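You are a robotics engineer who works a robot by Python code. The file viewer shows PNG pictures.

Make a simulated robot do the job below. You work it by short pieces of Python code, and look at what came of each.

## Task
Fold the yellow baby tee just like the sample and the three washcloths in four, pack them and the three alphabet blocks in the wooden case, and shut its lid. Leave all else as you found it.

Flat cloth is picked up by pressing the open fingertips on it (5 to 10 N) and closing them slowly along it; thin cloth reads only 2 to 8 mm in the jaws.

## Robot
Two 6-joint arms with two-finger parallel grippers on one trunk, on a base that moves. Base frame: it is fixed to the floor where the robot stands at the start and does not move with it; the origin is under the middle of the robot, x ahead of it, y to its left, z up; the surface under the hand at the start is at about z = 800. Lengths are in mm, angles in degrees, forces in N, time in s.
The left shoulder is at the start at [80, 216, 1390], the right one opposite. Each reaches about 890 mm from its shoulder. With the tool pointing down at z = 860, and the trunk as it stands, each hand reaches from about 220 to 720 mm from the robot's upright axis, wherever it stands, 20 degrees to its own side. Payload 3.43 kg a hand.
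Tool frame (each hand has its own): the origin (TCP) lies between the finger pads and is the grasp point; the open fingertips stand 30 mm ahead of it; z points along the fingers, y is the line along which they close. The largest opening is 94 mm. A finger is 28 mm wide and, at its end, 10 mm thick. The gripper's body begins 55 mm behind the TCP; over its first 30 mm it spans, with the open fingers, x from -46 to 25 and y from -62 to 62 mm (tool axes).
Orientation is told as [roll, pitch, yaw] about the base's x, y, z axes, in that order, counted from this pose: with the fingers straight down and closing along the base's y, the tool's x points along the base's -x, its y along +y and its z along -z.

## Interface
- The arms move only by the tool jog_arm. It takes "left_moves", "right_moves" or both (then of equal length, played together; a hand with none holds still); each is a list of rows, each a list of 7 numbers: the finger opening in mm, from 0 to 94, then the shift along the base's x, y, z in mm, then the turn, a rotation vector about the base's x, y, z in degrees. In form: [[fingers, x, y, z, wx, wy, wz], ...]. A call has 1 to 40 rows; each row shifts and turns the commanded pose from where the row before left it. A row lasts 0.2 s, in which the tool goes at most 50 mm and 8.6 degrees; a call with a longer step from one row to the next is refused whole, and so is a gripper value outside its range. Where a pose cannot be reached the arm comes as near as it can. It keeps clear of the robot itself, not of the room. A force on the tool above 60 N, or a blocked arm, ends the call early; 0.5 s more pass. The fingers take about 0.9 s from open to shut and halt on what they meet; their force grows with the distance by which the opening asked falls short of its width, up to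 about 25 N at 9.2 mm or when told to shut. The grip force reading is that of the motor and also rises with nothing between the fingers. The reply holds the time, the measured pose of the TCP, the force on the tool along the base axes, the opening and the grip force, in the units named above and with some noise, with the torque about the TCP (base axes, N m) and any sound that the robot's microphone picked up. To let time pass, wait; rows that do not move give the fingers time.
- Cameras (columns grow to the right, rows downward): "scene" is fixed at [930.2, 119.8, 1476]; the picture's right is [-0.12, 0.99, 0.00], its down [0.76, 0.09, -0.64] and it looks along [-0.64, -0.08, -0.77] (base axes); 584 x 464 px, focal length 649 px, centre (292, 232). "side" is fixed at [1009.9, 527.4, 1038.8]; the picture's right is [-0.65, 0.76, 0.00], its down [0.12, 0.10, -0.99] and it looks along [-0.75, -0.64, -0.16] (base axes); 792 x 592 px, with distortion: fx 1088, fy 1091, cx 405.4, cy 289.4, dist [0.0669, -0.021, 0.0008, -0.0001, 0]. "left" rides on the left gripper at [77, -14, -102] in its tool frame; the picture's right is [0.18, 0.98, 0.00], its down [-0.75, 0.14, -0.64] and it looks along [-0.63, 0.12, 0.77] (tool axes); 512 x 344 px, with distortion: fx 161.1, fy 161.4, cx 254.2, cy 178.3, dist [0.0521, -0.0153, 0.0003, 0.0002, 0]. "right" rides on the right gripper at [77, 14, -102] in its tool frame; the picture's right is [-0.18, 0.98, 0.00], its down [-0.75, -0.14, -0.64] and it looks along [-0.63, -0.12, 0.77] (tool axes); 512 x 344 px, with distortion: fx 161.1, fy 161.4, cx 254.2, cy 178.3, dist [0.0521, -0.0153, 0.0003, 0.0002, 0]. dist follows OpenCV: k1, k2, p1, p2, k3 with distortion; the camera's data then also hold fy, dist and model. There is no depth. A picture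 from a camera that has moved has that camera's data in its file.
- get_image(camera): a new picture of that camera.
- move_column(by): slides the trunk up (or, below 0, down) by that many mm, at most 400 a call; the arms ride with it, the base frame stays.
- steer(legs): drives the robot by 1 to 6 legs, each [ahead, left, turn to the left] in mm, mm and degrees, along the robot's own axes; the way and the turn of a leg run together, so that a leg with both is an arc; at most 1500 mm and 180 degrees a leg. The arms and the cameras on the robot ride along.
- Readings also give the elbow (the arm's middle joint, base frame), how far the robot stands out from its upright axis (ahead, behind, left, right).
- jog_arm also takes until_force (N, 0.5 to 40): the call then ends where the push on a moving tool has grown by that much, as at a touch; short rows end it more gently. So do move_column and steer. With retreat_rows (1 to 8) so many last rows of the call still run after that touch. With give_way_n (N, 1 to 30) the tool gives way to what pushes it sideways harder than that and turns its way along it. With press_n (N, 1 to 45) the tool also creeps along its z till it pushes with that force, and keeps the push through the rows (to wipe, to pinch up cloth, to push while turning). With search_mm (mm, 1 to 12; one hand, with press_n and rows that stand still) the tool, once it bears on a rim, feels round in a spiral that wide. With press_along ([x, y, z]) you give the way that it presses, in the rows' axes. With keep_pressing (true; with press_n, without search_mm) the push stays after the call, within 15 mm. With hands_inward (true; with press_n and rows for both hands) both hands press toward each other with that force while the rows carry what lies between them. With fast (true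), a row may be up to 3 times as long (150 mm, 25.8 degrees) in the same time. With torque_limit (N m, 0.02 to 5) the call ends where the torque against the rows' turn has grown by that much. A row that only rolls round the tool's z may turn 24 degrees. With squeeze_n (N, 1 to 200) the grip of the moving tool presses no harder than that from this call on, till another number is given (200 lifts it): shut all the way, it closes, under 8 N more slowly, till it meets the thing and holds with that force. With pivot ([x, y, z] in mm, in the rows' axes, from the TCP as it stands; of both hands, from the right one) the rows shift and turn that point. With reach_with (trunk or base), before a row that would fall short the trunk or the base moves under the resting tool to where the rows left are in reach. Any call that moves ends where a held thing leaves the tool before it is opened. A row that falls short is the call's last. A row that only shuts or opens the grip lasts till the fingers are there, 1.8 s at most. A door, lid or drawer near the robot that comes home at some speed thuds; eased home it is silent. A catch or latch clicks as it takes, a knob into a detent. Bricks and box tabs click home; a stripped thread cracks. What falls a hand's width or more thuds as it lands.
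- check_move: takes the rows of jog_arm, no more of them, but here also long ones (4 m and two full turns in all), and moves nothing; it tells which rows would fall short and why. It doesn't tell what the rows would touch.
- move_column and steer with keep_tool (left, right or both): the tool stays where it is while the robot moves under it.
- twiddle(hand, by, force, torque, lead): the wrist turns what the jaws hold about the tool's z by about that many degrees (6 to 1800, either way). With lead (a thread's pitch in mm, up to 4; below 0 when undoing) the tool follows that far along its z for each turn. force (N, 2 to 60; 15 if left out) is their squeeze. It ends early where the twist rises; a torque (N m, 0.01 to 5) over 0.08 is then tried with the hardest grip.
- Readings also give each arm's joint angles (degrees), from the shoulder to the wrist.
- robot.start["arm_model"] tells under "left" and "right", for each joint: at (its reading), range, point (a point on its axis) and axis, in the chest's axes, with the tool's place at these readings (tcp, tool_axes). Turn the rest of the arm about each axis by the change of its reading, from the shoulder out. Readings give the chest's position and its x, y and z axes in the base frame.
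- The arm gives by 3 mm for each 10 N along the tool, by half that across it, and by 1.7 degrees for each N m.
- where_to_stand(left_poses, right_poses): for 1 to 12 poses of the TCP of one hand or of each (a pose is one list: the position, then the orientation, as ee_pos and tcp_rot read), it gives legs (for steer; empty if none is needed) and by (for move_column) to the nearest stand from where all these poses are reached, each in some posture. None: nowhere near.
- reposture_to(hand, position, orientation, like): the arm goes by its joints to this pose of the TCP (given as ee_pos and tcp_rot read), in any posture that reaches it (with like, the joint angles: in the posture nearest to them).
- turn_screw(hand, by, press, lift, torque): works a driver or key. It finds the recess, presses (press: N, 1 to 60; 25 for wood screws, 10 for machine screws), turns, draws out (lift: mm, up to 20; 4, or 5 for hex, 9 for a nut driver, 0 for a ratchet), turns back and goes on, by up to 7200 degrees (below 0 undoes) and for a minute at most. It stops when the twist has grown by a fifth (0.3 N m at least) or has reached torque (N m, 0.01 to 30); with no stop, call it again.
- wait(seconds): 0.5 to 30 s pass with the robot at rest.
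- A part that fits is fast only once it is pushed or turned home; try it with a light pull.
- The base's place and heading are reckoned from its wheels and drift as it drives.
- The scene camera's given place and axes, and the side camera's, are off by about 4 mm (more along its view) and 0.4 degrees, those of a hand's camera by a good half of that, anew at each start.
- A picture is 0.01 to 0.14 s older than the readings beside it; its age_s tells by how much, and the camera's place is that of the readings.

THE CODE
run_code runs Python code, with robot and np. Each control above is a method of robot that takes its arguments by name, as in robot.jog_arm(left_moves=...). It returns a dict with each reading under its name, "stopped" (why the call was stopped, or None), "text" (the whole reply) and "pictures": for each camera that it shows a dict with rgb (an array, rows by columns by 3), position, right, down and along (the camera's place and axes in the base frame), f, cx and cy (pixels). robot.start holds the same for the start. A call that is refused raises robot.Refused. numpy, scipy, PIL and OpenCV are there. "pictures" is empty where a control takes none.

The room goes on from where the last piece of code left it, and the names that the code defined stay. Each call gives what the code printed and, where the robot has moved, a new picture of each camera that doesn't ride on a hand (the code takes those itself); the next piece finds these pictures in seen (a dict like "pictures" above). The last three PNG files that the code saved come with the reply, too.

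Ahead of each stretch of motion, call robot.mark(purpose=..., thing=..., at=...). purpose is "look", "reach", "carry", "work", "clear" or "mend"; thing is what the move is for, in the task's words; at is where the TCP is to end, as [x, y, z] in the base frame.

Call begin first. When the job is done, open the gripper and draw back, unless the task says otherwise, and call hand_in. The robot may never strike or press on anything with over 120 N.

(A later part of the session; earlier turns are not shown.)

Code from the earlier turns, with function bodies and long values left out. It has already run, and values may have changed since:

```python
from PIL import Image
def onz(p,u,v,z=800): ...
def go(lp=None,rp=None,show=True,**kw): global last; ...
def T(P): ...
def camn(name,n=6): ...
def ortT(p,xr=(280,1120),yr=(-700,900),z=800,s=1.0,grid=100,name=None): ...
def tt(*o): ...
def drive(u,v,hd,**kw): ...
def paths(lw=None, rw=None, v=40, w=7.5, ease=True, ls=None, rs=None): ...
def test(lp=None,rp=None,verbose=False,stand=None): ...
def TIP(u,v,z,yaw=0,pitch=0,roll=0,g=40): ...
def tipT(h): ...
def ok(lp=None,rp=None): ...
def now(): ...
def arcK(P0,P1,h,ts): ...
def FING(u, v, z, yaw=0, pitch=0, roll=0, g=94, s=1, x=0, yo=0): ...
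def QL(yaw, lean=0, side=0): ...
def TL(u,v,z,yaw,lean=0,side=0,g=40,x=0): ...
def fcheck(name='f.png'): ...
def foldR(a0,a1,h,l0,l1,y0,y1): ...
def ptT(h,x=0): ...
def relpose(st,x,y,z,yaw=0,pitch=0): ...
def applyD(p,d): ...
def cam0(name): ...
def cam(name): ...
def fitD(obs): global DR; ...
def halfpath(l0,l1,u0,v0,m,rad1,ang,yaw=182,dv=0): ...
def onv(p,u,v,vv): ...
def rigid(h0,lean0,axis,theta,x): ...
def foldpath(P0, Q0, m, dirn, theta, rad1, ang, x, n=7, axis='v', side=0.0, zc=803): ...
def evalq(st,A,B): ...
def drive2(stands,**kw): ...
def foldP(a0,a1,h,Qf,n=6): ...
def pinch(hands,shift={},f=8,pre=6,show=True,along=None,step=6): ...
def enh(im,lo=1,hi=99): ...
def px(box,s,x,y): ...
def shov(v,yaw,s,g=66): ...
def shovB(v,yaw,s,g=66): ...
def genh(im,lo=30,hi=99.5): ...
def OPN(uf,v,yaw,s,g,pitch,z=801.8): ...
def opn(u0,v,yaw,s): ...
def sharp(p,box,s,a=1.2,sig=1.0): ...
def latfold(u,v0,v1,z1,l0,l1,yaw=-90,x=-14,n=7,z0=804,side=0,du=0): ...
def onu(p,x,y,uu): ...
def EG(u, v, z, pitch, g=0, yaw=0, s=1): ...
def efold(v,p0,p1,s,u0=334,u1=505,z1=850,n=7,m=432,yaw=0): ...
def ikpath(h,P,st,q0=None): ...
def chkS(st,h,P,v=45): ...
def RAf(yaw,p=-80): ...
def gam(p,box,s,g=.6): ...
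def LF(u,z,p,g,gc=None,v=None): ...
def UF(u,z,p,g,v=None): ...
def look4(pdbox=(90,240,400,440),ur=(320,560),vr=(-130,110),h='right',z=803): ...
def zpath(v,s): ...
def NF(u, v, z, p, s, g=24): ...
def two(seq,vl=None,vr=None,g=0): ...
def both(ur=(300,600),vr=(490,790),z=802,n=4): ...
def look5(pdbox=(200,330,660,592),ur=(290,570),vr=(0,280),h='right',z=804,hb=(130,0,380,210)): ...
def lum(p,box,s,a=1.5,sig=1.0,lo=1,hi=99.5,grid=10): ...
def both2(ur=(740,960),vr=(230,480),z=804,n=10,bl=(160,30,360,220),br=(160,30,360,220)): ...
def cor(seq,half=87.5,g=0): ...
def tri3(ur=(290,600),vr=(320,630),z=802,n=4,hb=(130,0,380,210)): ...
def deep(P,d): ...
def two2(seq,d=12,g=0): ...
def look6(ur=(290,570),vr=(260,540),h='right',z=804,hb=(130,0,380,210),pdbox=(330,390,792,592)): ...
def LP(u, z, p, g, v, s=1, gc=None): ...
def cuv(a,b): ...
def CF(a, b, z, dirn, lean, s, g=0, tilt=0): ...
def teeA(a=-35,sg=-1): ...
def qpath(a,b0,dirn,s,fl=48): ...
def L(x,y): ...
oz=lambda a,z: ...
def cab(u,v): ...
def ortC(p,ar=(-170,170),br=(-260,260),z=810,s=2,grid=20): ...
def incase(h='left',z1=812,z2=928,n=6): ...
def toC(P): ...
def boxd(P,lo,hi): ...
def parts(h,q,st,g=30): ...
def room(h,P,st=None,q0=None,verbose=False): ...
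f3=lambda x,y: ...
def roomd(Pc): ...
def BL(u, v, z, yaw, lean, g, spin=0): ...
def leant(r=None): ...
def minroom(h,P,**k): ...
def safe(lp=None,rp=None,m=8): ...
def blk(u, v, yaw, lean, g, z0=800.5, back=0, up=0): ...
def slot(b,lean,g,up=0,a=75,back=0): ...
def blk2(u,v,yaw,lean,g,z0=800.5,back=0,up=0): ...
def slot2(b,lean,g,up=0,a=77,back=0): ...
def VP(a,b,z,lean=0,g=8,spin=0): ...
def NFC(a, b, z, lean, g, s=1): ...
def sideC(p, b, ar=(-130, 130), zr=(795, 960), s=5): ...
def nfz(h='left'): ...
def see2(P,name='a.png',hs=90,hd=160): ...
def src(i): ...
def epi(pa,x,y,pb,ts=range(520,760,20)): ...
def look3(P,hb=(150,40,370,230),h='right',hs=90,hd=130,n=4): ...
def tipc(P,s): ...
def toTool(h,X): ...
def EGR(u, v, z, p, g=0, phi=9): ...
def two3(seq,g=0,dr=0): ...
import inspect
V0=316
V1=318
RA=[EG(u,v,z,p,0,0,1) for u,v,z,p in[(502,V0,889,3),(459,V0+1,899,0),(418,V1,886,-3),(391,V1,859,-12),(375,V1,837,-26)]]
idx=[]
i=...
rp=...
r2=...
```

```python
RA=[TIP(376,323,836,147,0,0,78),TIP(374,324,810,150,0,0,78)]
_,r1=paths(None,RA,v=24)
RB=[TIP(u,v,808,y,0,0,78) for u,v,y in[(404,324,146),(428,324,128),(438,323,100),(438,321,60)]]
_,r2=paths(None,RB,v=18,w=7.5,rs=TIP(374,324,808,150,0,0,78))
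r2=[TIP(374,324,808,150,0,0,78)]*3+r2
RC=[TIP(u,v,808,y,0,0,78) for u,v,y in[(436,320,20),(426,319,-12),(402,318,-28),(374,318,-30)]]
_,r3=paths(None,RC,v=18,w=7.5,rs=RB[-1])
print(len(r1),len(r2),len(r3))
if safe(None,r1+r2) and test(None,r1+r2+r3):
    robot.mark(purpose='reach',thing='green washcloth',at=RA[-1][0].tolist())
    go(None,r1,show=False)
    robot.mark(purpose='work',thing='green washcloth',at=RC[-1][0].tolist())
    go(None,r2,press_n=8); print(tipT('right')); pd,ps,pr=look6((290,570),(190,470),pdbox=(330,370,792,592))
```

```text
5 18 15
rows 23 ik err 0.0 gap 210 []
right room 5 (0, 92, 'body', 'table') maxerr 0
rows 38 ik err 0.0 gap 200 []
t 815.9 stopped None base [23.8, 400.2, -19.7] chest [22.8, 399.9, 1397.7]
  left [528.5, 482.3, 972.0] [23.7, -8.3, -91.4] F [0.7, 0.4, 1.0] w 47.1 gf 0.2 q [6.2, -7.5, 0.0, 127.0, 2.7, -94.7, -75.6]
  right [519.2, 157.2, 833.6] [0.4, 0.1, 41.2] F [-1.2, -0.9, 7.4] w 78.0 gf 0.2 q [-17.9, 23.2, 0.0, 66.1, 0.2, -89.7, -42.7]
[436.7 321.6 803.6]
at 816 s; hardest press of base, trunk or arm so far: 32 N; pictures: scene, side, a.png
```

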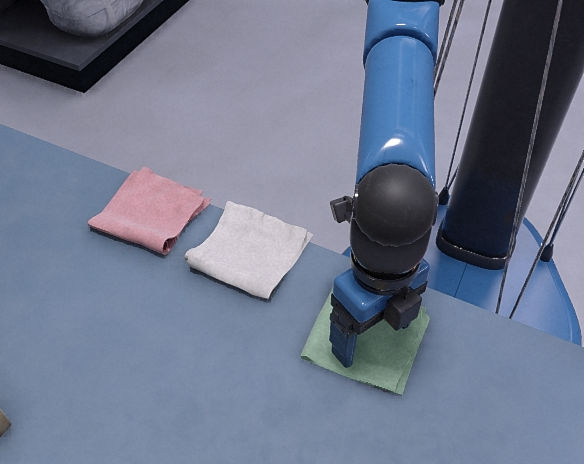

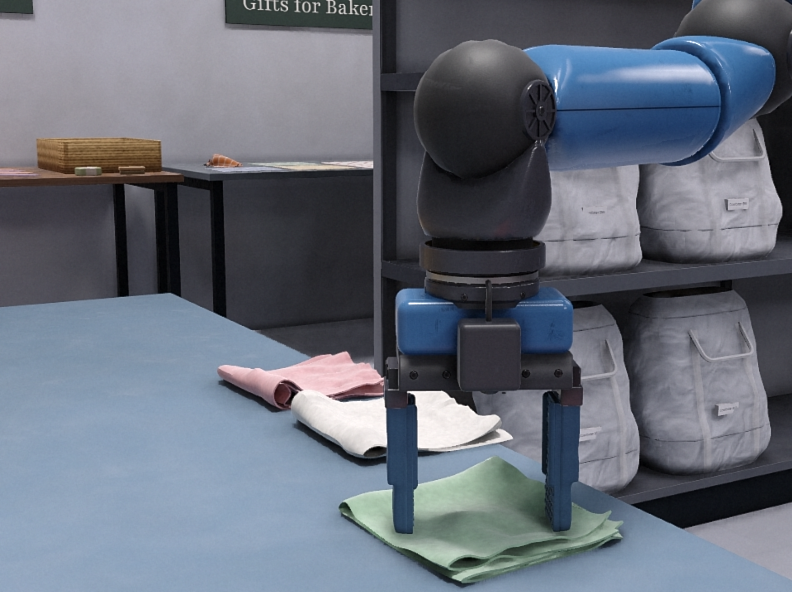

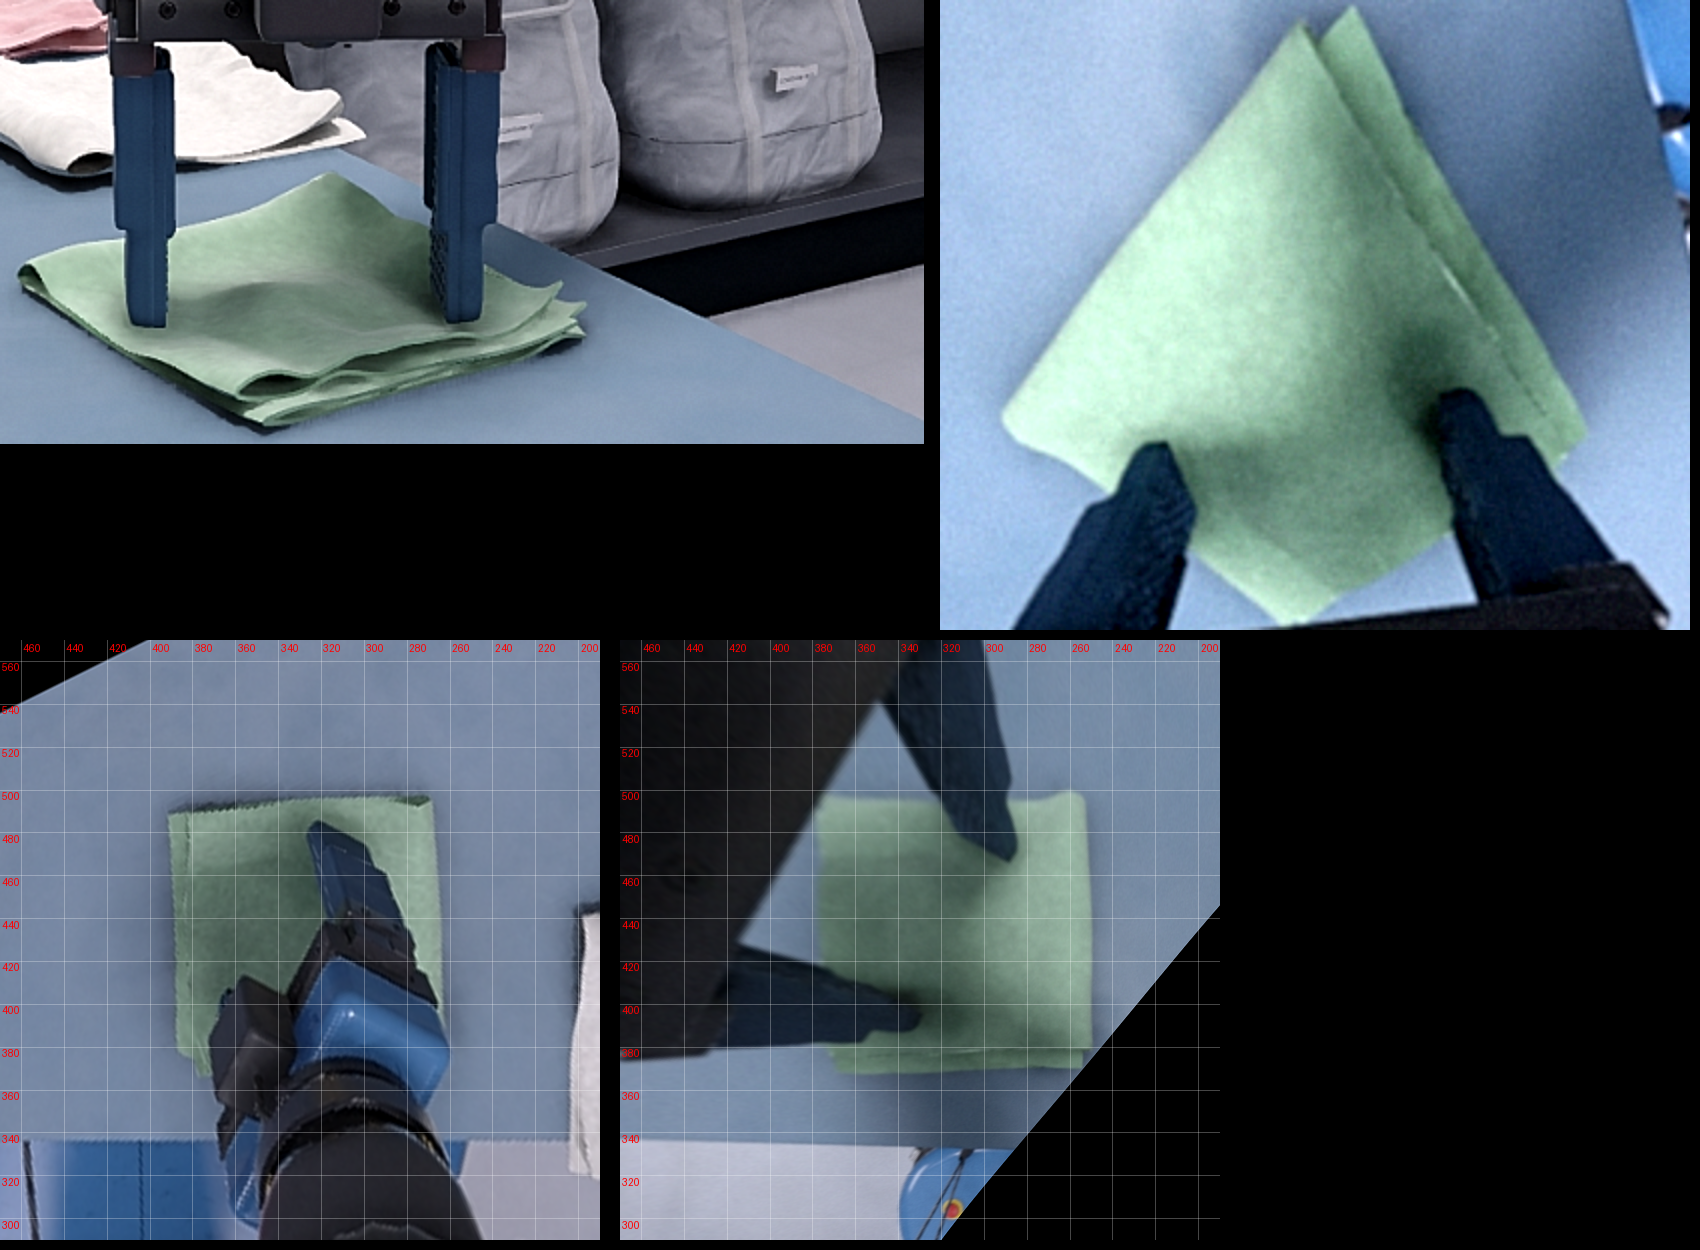

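```python
z=tipT('right')[2]-1.5
RC=[TIP(u,v,z,y,0,0,78) for u,v,y in[(436,321,20),(426,321,-12),(402,321,-28),(373,321,-30)]]
_,r3=paths(None,RC,v=18,w=7.5)
if safe(None,r3):
    go(None,r3,press_n=8); print(tipT('right')); pd,ps,pr=look6((270,550),(190,470),pdbox=(330,370,792,592))
```

```text
rows 15 ik err 0.0 gap 199 []
right room 0 (0, 87, 'body', 'table') maxerr 0
t 819.3 stopped None base [23.9, 400.2, -19.7] chest [22.8, 399.8, 1397.7]
  left [528.5, 482.2, 972.0] [23.7, -8.3, -91.4] F [0.9, -0.1, 1.0] w 47.1 gf 0.0 q [6.2, -7.5, 0.0, 127.0, 2.7, -94.7, -75.6]
  right [460.7, 178.4, 833.6] [0.2, -0.3, -49.9] F [3.7, -2.9, 9.0] w 78.0 gf 0.2 q [-20.6, 12.3, 0.0, 81.9, -0.1, -94.0, 51.1]
[374.9 322.  803.6]
at 819 s; hardest press of base, trunk or arm so far: 32 N; pictures: scene, side, a.png
```

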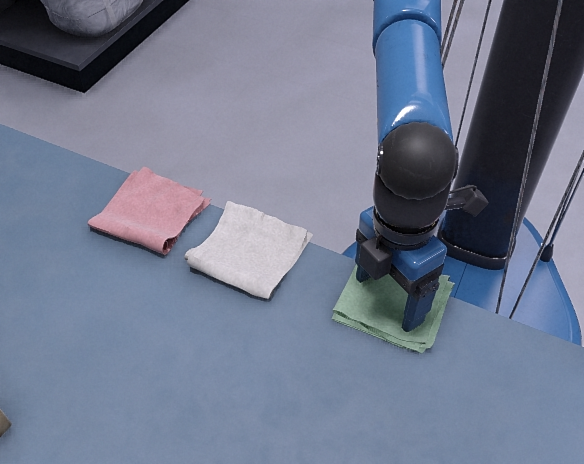

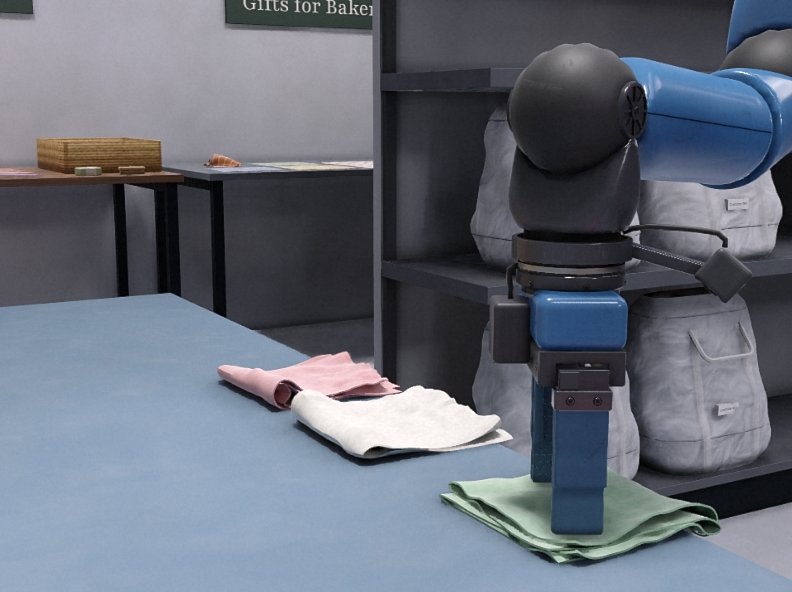

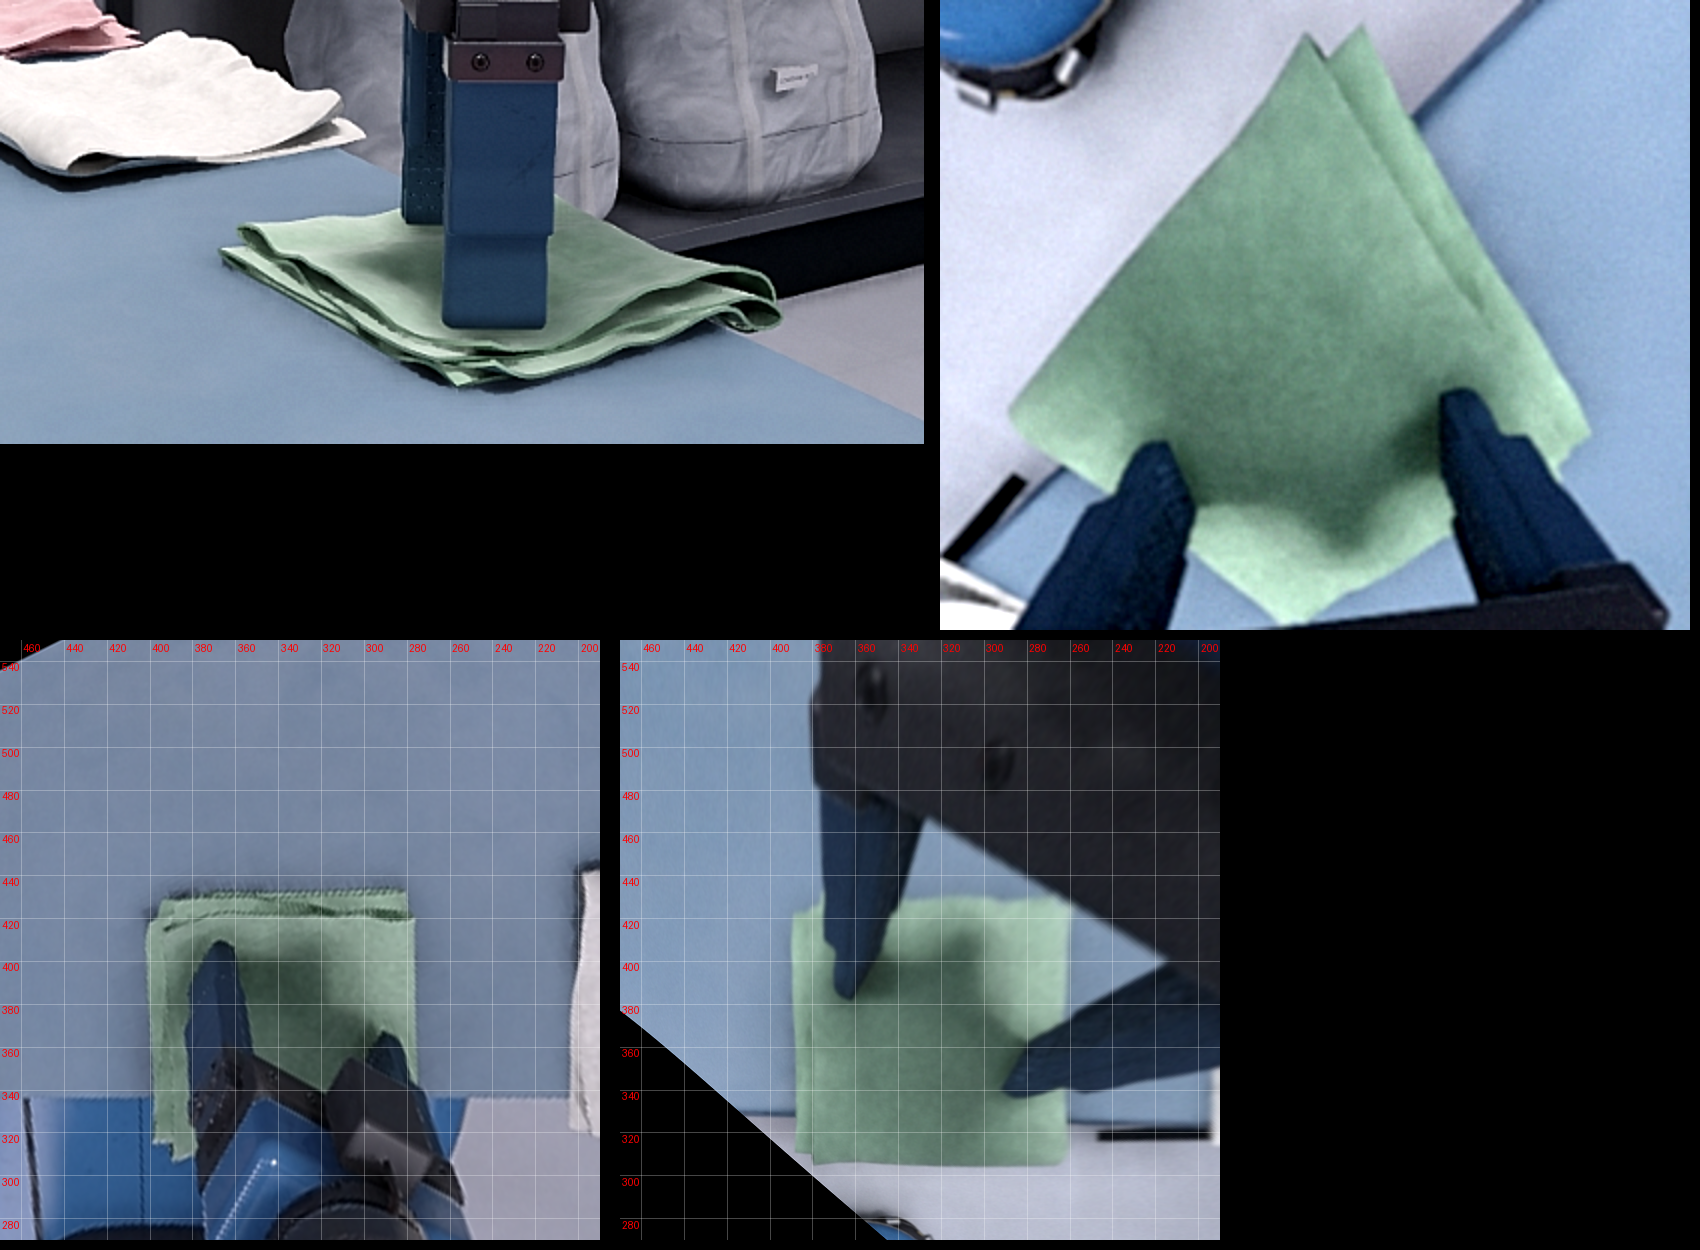

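```python
pd,ps,pr=look3([320,385,808],hs=45,hd=80)
```

```text
at 819 s; hardest press of base, trunk or arm so far: 32 N; pictures: a.png
```

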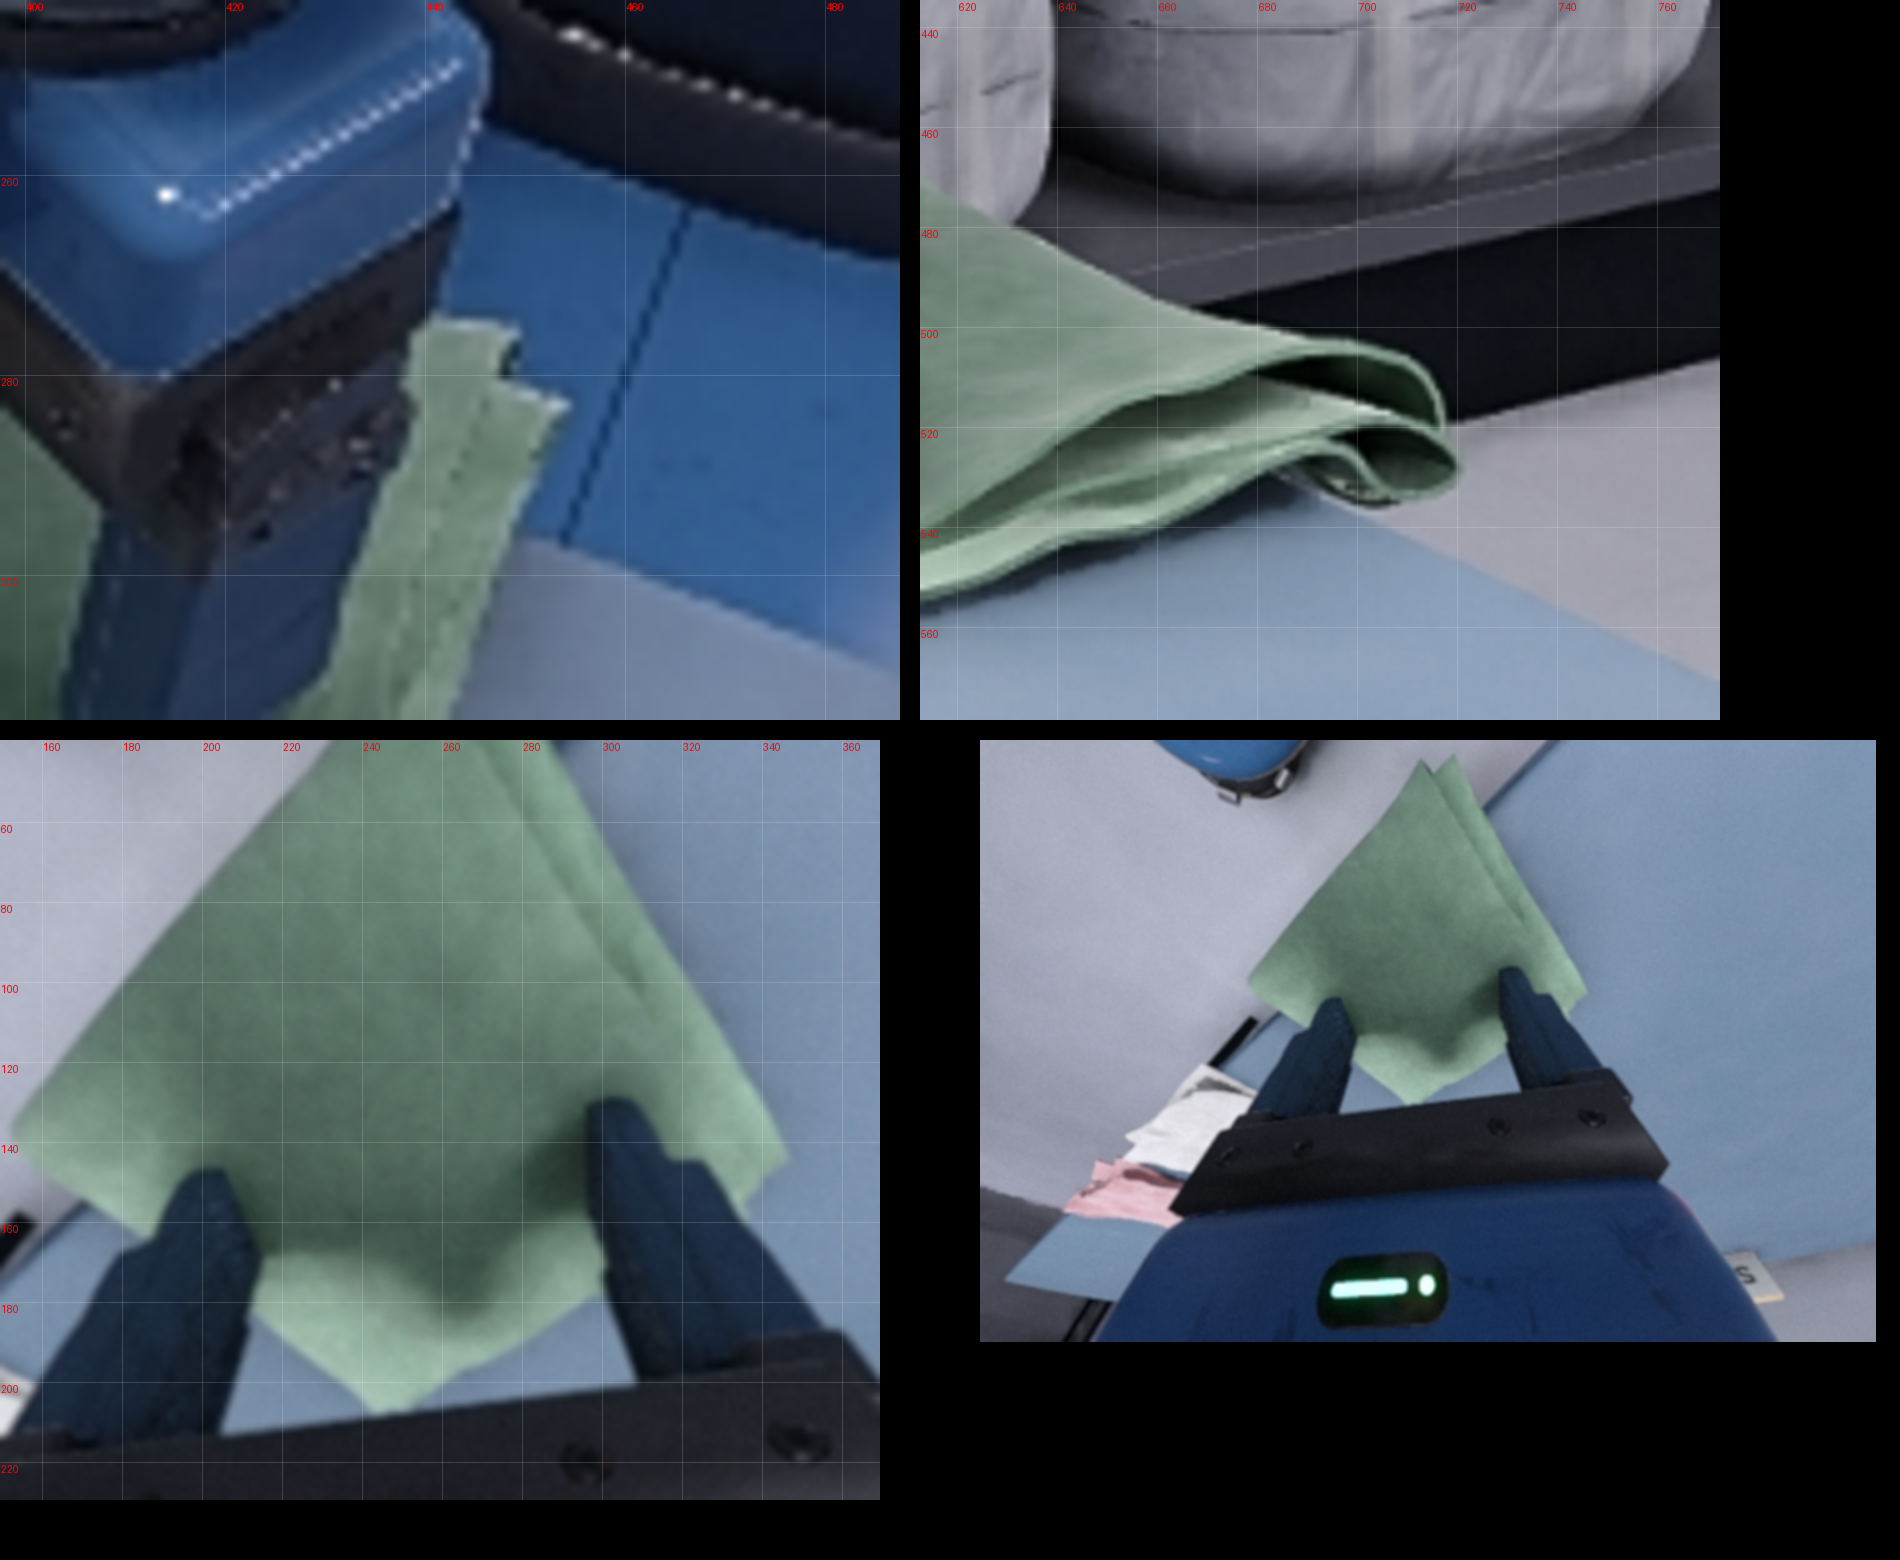

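```python
ps,pd=pd,ps
print(tt((ps,454,283),(pd,720,527)),tt((ps,449,275.5),(pd,716,513)))
print('edge',np.round(T(onz(ps,460,298.5,z=800.5))),np.round(T(onz(pd,720,546,z=800.5))))
print('hand',[np.round(T(onz(pr,x,y,z=z))) for x,y,z in[(152,137,810),(254,11,810)]], 'edge',np.round(T(onz(pr,166,158,z=800.5))),np.round(T(onz(pr,305,30,z=800.5))))
```

```text
(array([312., 398., 799.]), [0.2, 0.2]) (array([307., 389., 803.]), [0.1, 0.1])
edge [333. 412. 800.] [336. 421. 800.]
hand [array([306., 270., 810.]), array([307., 381., 810.])] edge [324. 252. 800.] [332. 399. 800.]
at 819 s; hardest press of base, trunk or arm so far: 32 N; pictures: none, as the robot has not moved
```

```python
st=(-111,225,-0.2,1398)
print(chkS(st,'left',[EG(330,400,920,-40,50,0,-1),EG(280,325,840,-74,60,0,-1),EG(290,325,805,-82,60,0,-1),EG(332,325,805,-82,0,0,-1)]))
print(chkS(st,'right',[TIP(374,126,808,-30,0,0,78),TIP(440,150,808,60,0,0,78),TIP(374,126,808,150,0,0,78),EG(290,126,805,-82,60,0,1),EG(332,126,805,-82,0,0,1)]))
_,rp=paths(None,[TIP(375,322,826,-30,0,0,78),TIP(376,312,862,-30,0,0,78),TIP(376,292,872,-30,0,0,78)],v=26)
if safe(None,rp):
    robot.mark(purpose='clear',thing='green washcloth',at=rp[-1][0].tolist())
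    go(None,rp,show=False)
    robot.mark(purpose='reach',thing='white washcloth',at=TIP(374,126,808,-30,0,0,78)[0].tolist())
    drive(-111,225,0); print(tipT('left'),tipT('right'))
    pl,pr,ps=tri3((280,600),(0,320),z=808)
```

```text
(11, 'ok')
(37, 'ok')
rows 5 ik err 0.0 gap 191 []
right room 0 (0, 100, 'body', 'table') maxerr 0
t 822.7 stopped None base [-31.7, 246.9, -19.4] chest [-31.0, 243.9, 1397.7]
  left [474.1, 329.4, 972.0] [23.6, -8.2, -91.1] F [1.1, 1.7, -0.1] w 47.1 gf 0.0 q [6.2, -7.5, 0.0, 127.0, 2.7, -94.7, -75.6]
  right [396.4, -3.4, 897.9] [-0.4, 0.3, -49.1] F [0.0, -0.9, 0.4] w 78.0 gf 0.0 q [-16.8, 11.7, 0.0, 94.5, -0.1, -106.7, 46.7]
stand [-112.  222.] 0.1
[349.6 468.8 944.8] [374.6 129.  867.9]
at 823 s; hardest press of base, trunk or arm so far: 32 N; pictures: scene, side, a.png
```

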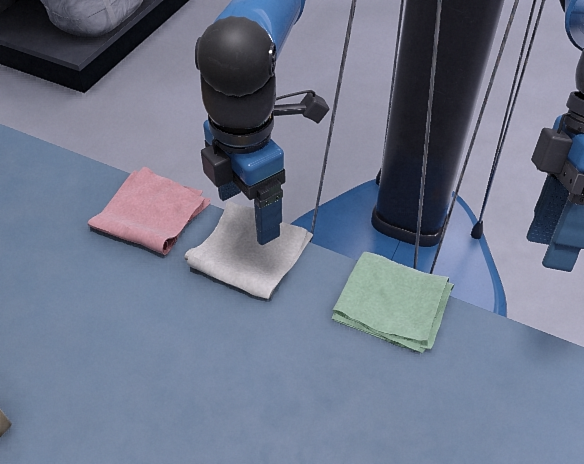

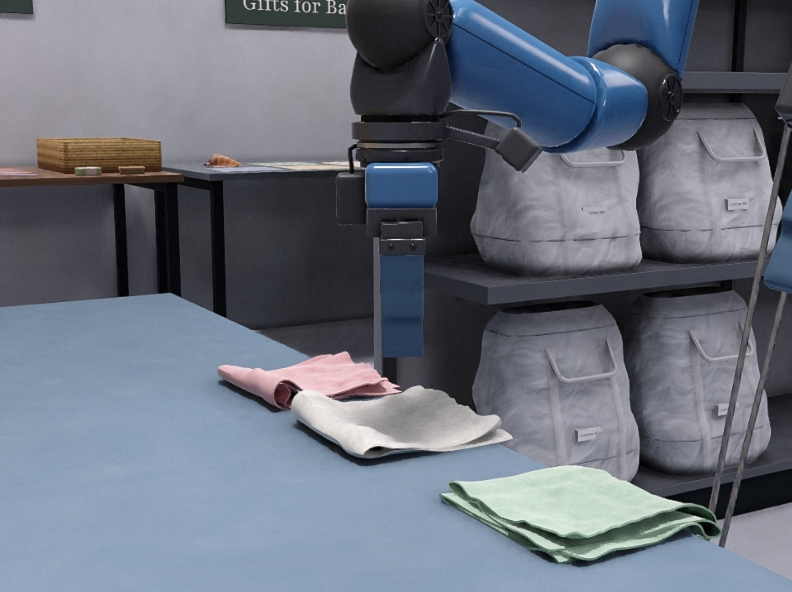

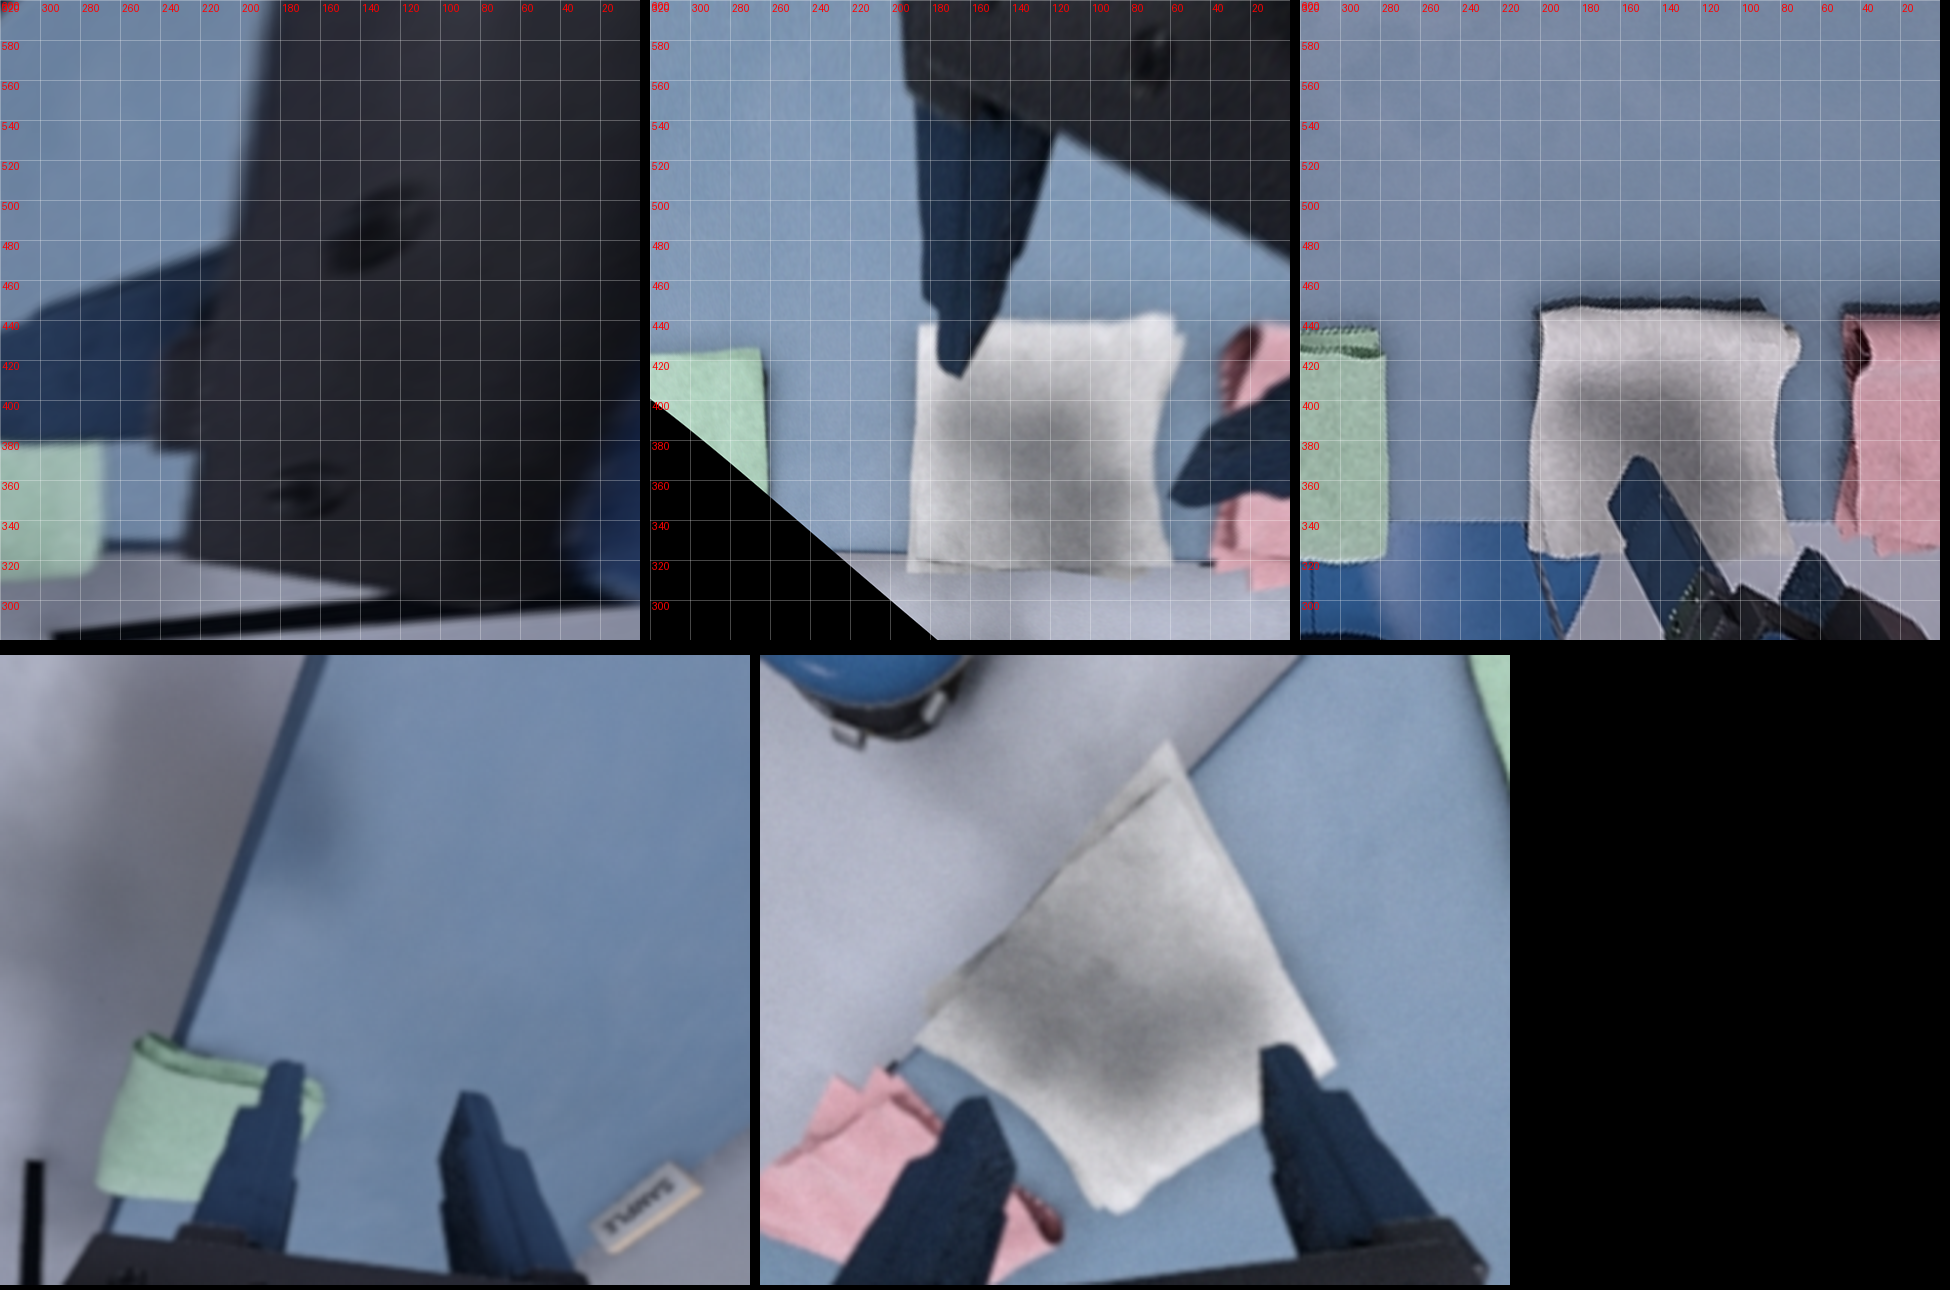

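```python
def twist(h,u0,v0,y0,y1,um,vm,u1,v1,thing,g=78):
    sg=np.sign(y1-y0)
    A=[TIP(u0,v0,836,y0,0,0,g),TIP(u0,v0,809,y0,0,0,g)]
    B0=TIP(u0,v0,806,y0,0,0,g)
    B=[TIP(u,v,806,y,0,0,g) for u,v,y in[(u0+(um-u0)*.47,v0+(vm-v0)*.5,y0+4*sg),(um-10,vm-(vm-v0)*.1,y0+22*sg),(um,vm,y0+50*sg),(um,vm,y0+90*sg),(um-2,vm,y0+130*sg),(um-12,vm+(v1-vm)*.1,y1-18*sg),(u1+(um-u1)*.45,(vm+v1)/2,y1-2*sg),(u1,v1,y1)]]
    f=(lambda X,**k:paths(X,None,ls=k.pop('s',None),**k)[0]) if h=='left' else (lambda X,**k:paths(None,X,rs=k.pop('s',None),**k)[1])
    p1=f(A,v=24); p2=[B0]*3+f(B,v=18,w=7.5,s=B0)
    pair=lambda P:(P,None) if h=='left' else (None,P)
    print(len(p1),len(p2))
    if safe(*pair(p1+p2[:8])) and test(*pair(p1+p2)):
        robot.mark(purpose='reach',thing=thing,at=A[-1][0].tolist())
        go(*pair(p1),show=False)
        robot.mark(purpose='work',thing=thing,at=B[-1][0].tolist())
        go(*pair(p2),press_n=8); print(tipT(h))
twist('right',374,129,-30,150,436,150,369,132,'white washcloth')
pd,ps,pr=look6((270,550),(0,280),pdbox=(200,330,660,592))
```

```text
4 31
rows 12 ik err 0.0 gap 216 []
right room 4 (0, 90, 'body', 'table') maxerr 0
rows 35 ik err 0.0 gap 216 []
t 831.3 stopped None base [-31.5, 247.1, -19.4] chest [-31.3, 245.9, 1397.7]
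  left [474.0, 331.0, 972.1] [23.7, -8.3, -91.1] F [0.9, 0.0, -1.0] w 47.1 gf 0.1 q [6.2, -7.5, 0.0, 127.0, 2.7, -94.7, -75.6]
  right [393.6, 1.6, 833.6] [-0.7, 0.4, 130.6] F [2.5, -0.1, 8.5] w 78.0 gf 0.1 q [-17.1, 9.8, 0.0, 85.4, 0.2, -94.4, -132.6]
[370.9 133.1 803.6]
at 831 s; hardest press of base, trunk or arm so far: 32 N; pictures: scene, side, a.png
```

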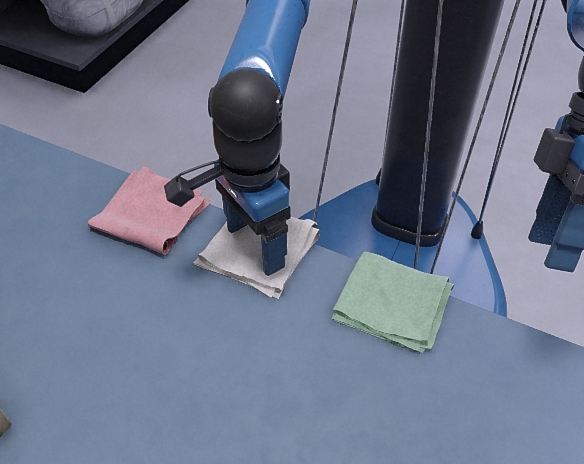

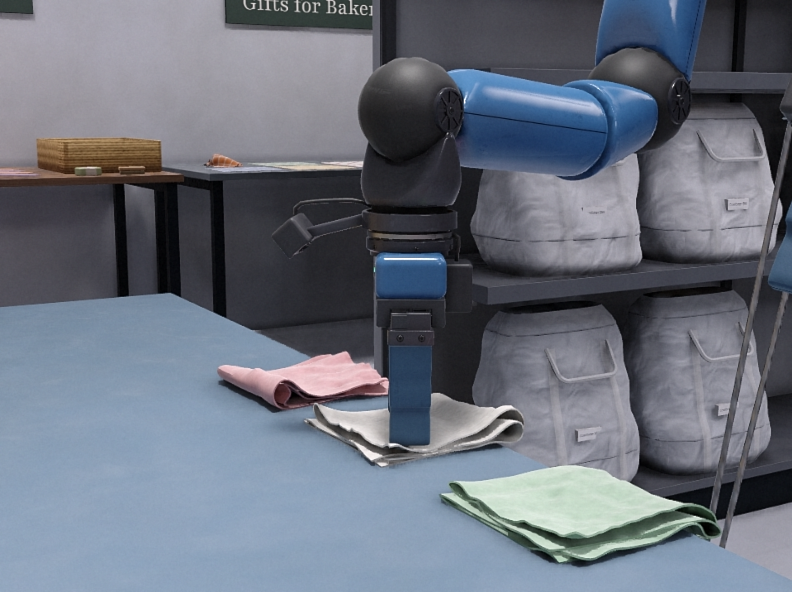

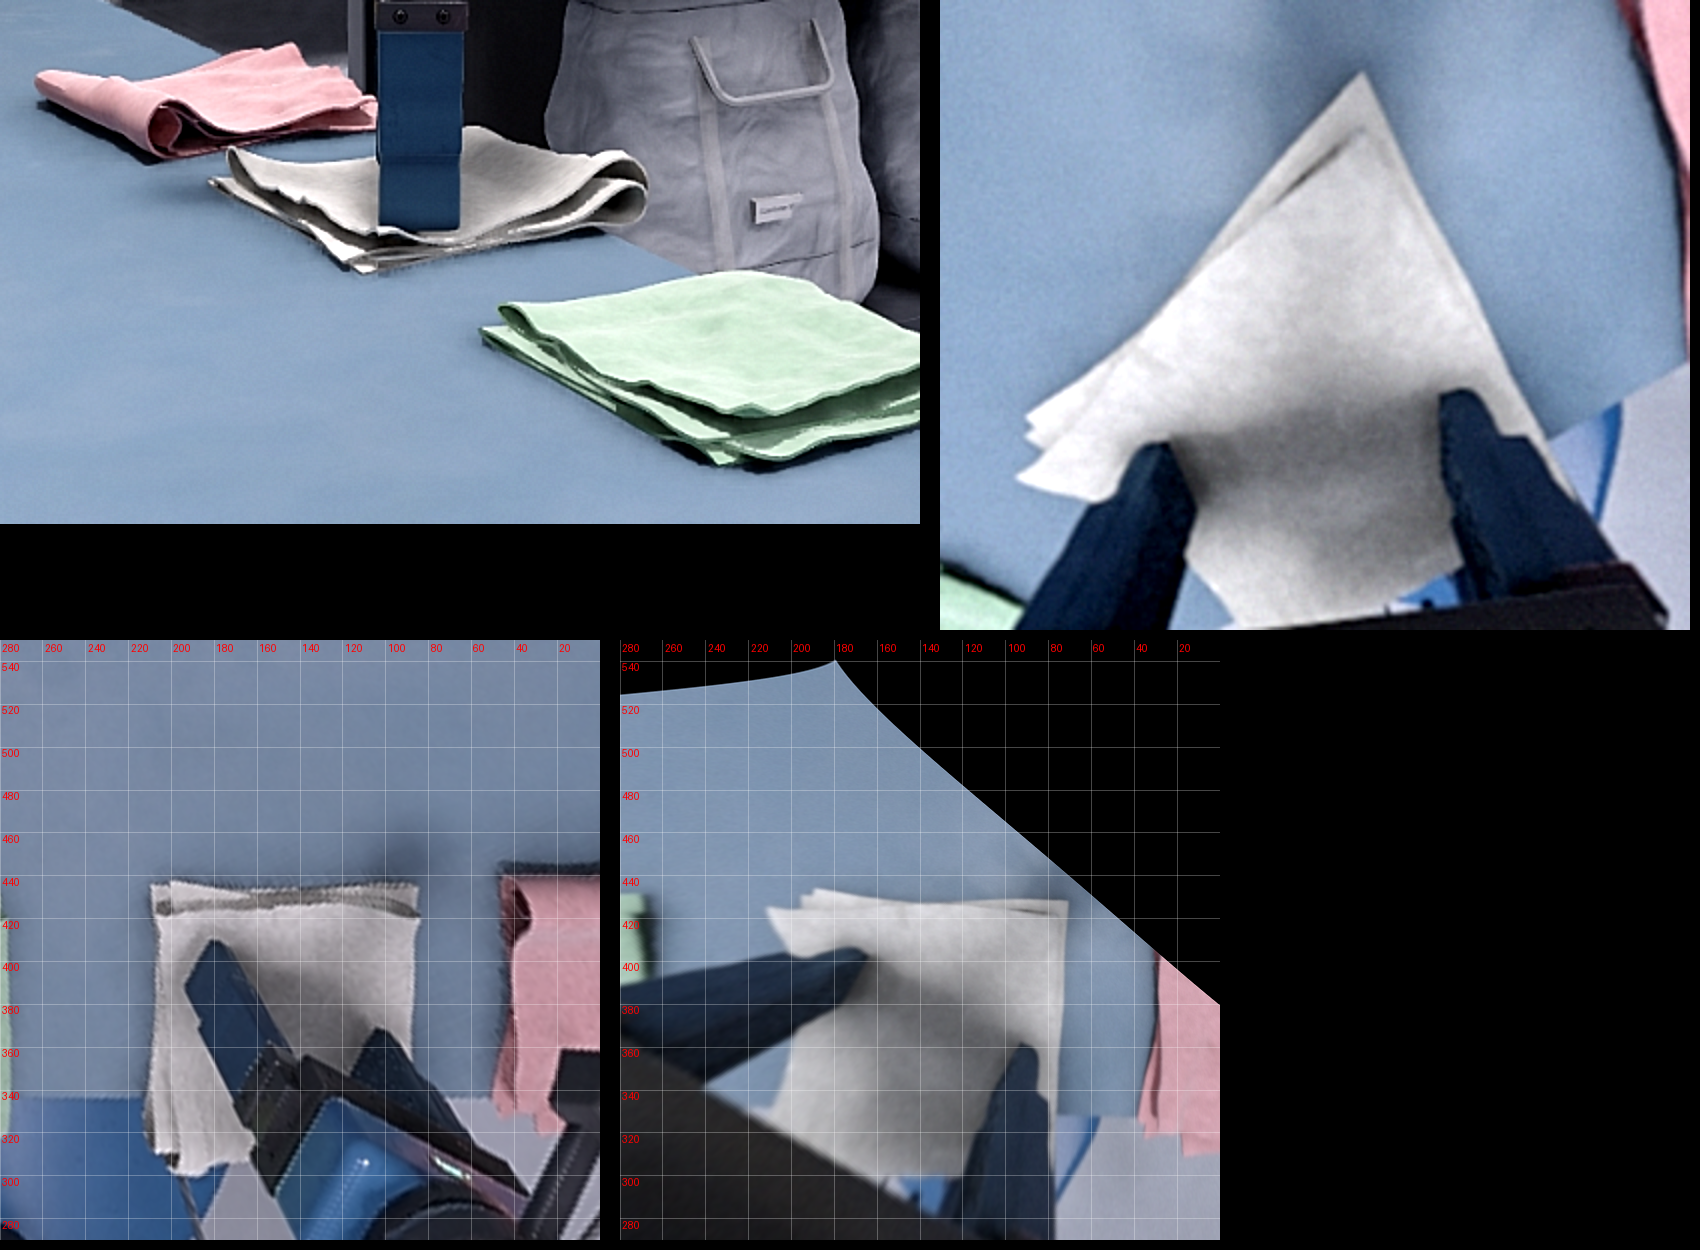

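```python
VL,VR=326,137
RA=[TIP(371,134,832,149,0,0,78),EG(342,135,874,-28,70,30,1),EG(278,VR,862,-64,62,4,1),EG(268,VR,824,-79,60,0,1),EG(281,VR,807,-82,60,0,1)]
LA=[EG(343,455,938,-29,48,17,-1),EG(312,405,912,-46,54,9,-1),EG(272,346,860,-69,60,1,-1),EG(270,VL+2,822,-80,60,0,-1),EG(284,VL,804,-82,60,0,-1)]
lp,rp=paths(LA,RA,v=40,w=8.2)
if safe(lp,rp):
    robot.mark(purpose='reach',thing='green and white washcloths',at=EG(325,VR,806,-82,0,0,1)[0].tolist())
    go(lp,rp); pl=camn('left',8); pr=camn('right',8); ps=camn('scene',4)
    im=Image.new('RGB',(2000,1700)); im.paste(gam(pl,(180,0,330,220),5,.8),(0,0)); im.paste(gam(pr,(180,0,330,220),5,.8),(760,0)); im.paste(ortT(ps,(260,470),(40,440),z=808,s=2.7,grid=20),(0,1110)); im.save('a.png')
```

```text
rows 15 ik err 0.0 gap 93 []
left room 1 (0, 224, 'body', 'table') maxerr 0
right room 0 (0, 104, 'body', 'table') maxerr 0
t 834.9 stopped None base [-31.5, 247.1, -19.4] chest [-30.8, 245.4, 1397.7]
  left [348.6, 223.1, 808.4] [82.0, 0.0, -109.6] F [0.5, 0.2, 0.0] w 59.1 gf 0.1 q [-53.3, -22.1, 0.0, 77.4, -105.9, -55.2, 37.0]
  right [280.7, 46.1, 808.7] [-80.7, 0.0, 71.1] F [1.4, 2.3, 3.3] w 59.1 gf 0.1 q [-59.0, -21.1, 0.0, 78.0, -99.7, -58.9, 33.2]
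at 835 s; hardest press of base, trunk or arm so far: 32 N; pictures: scene, side, a.png
```

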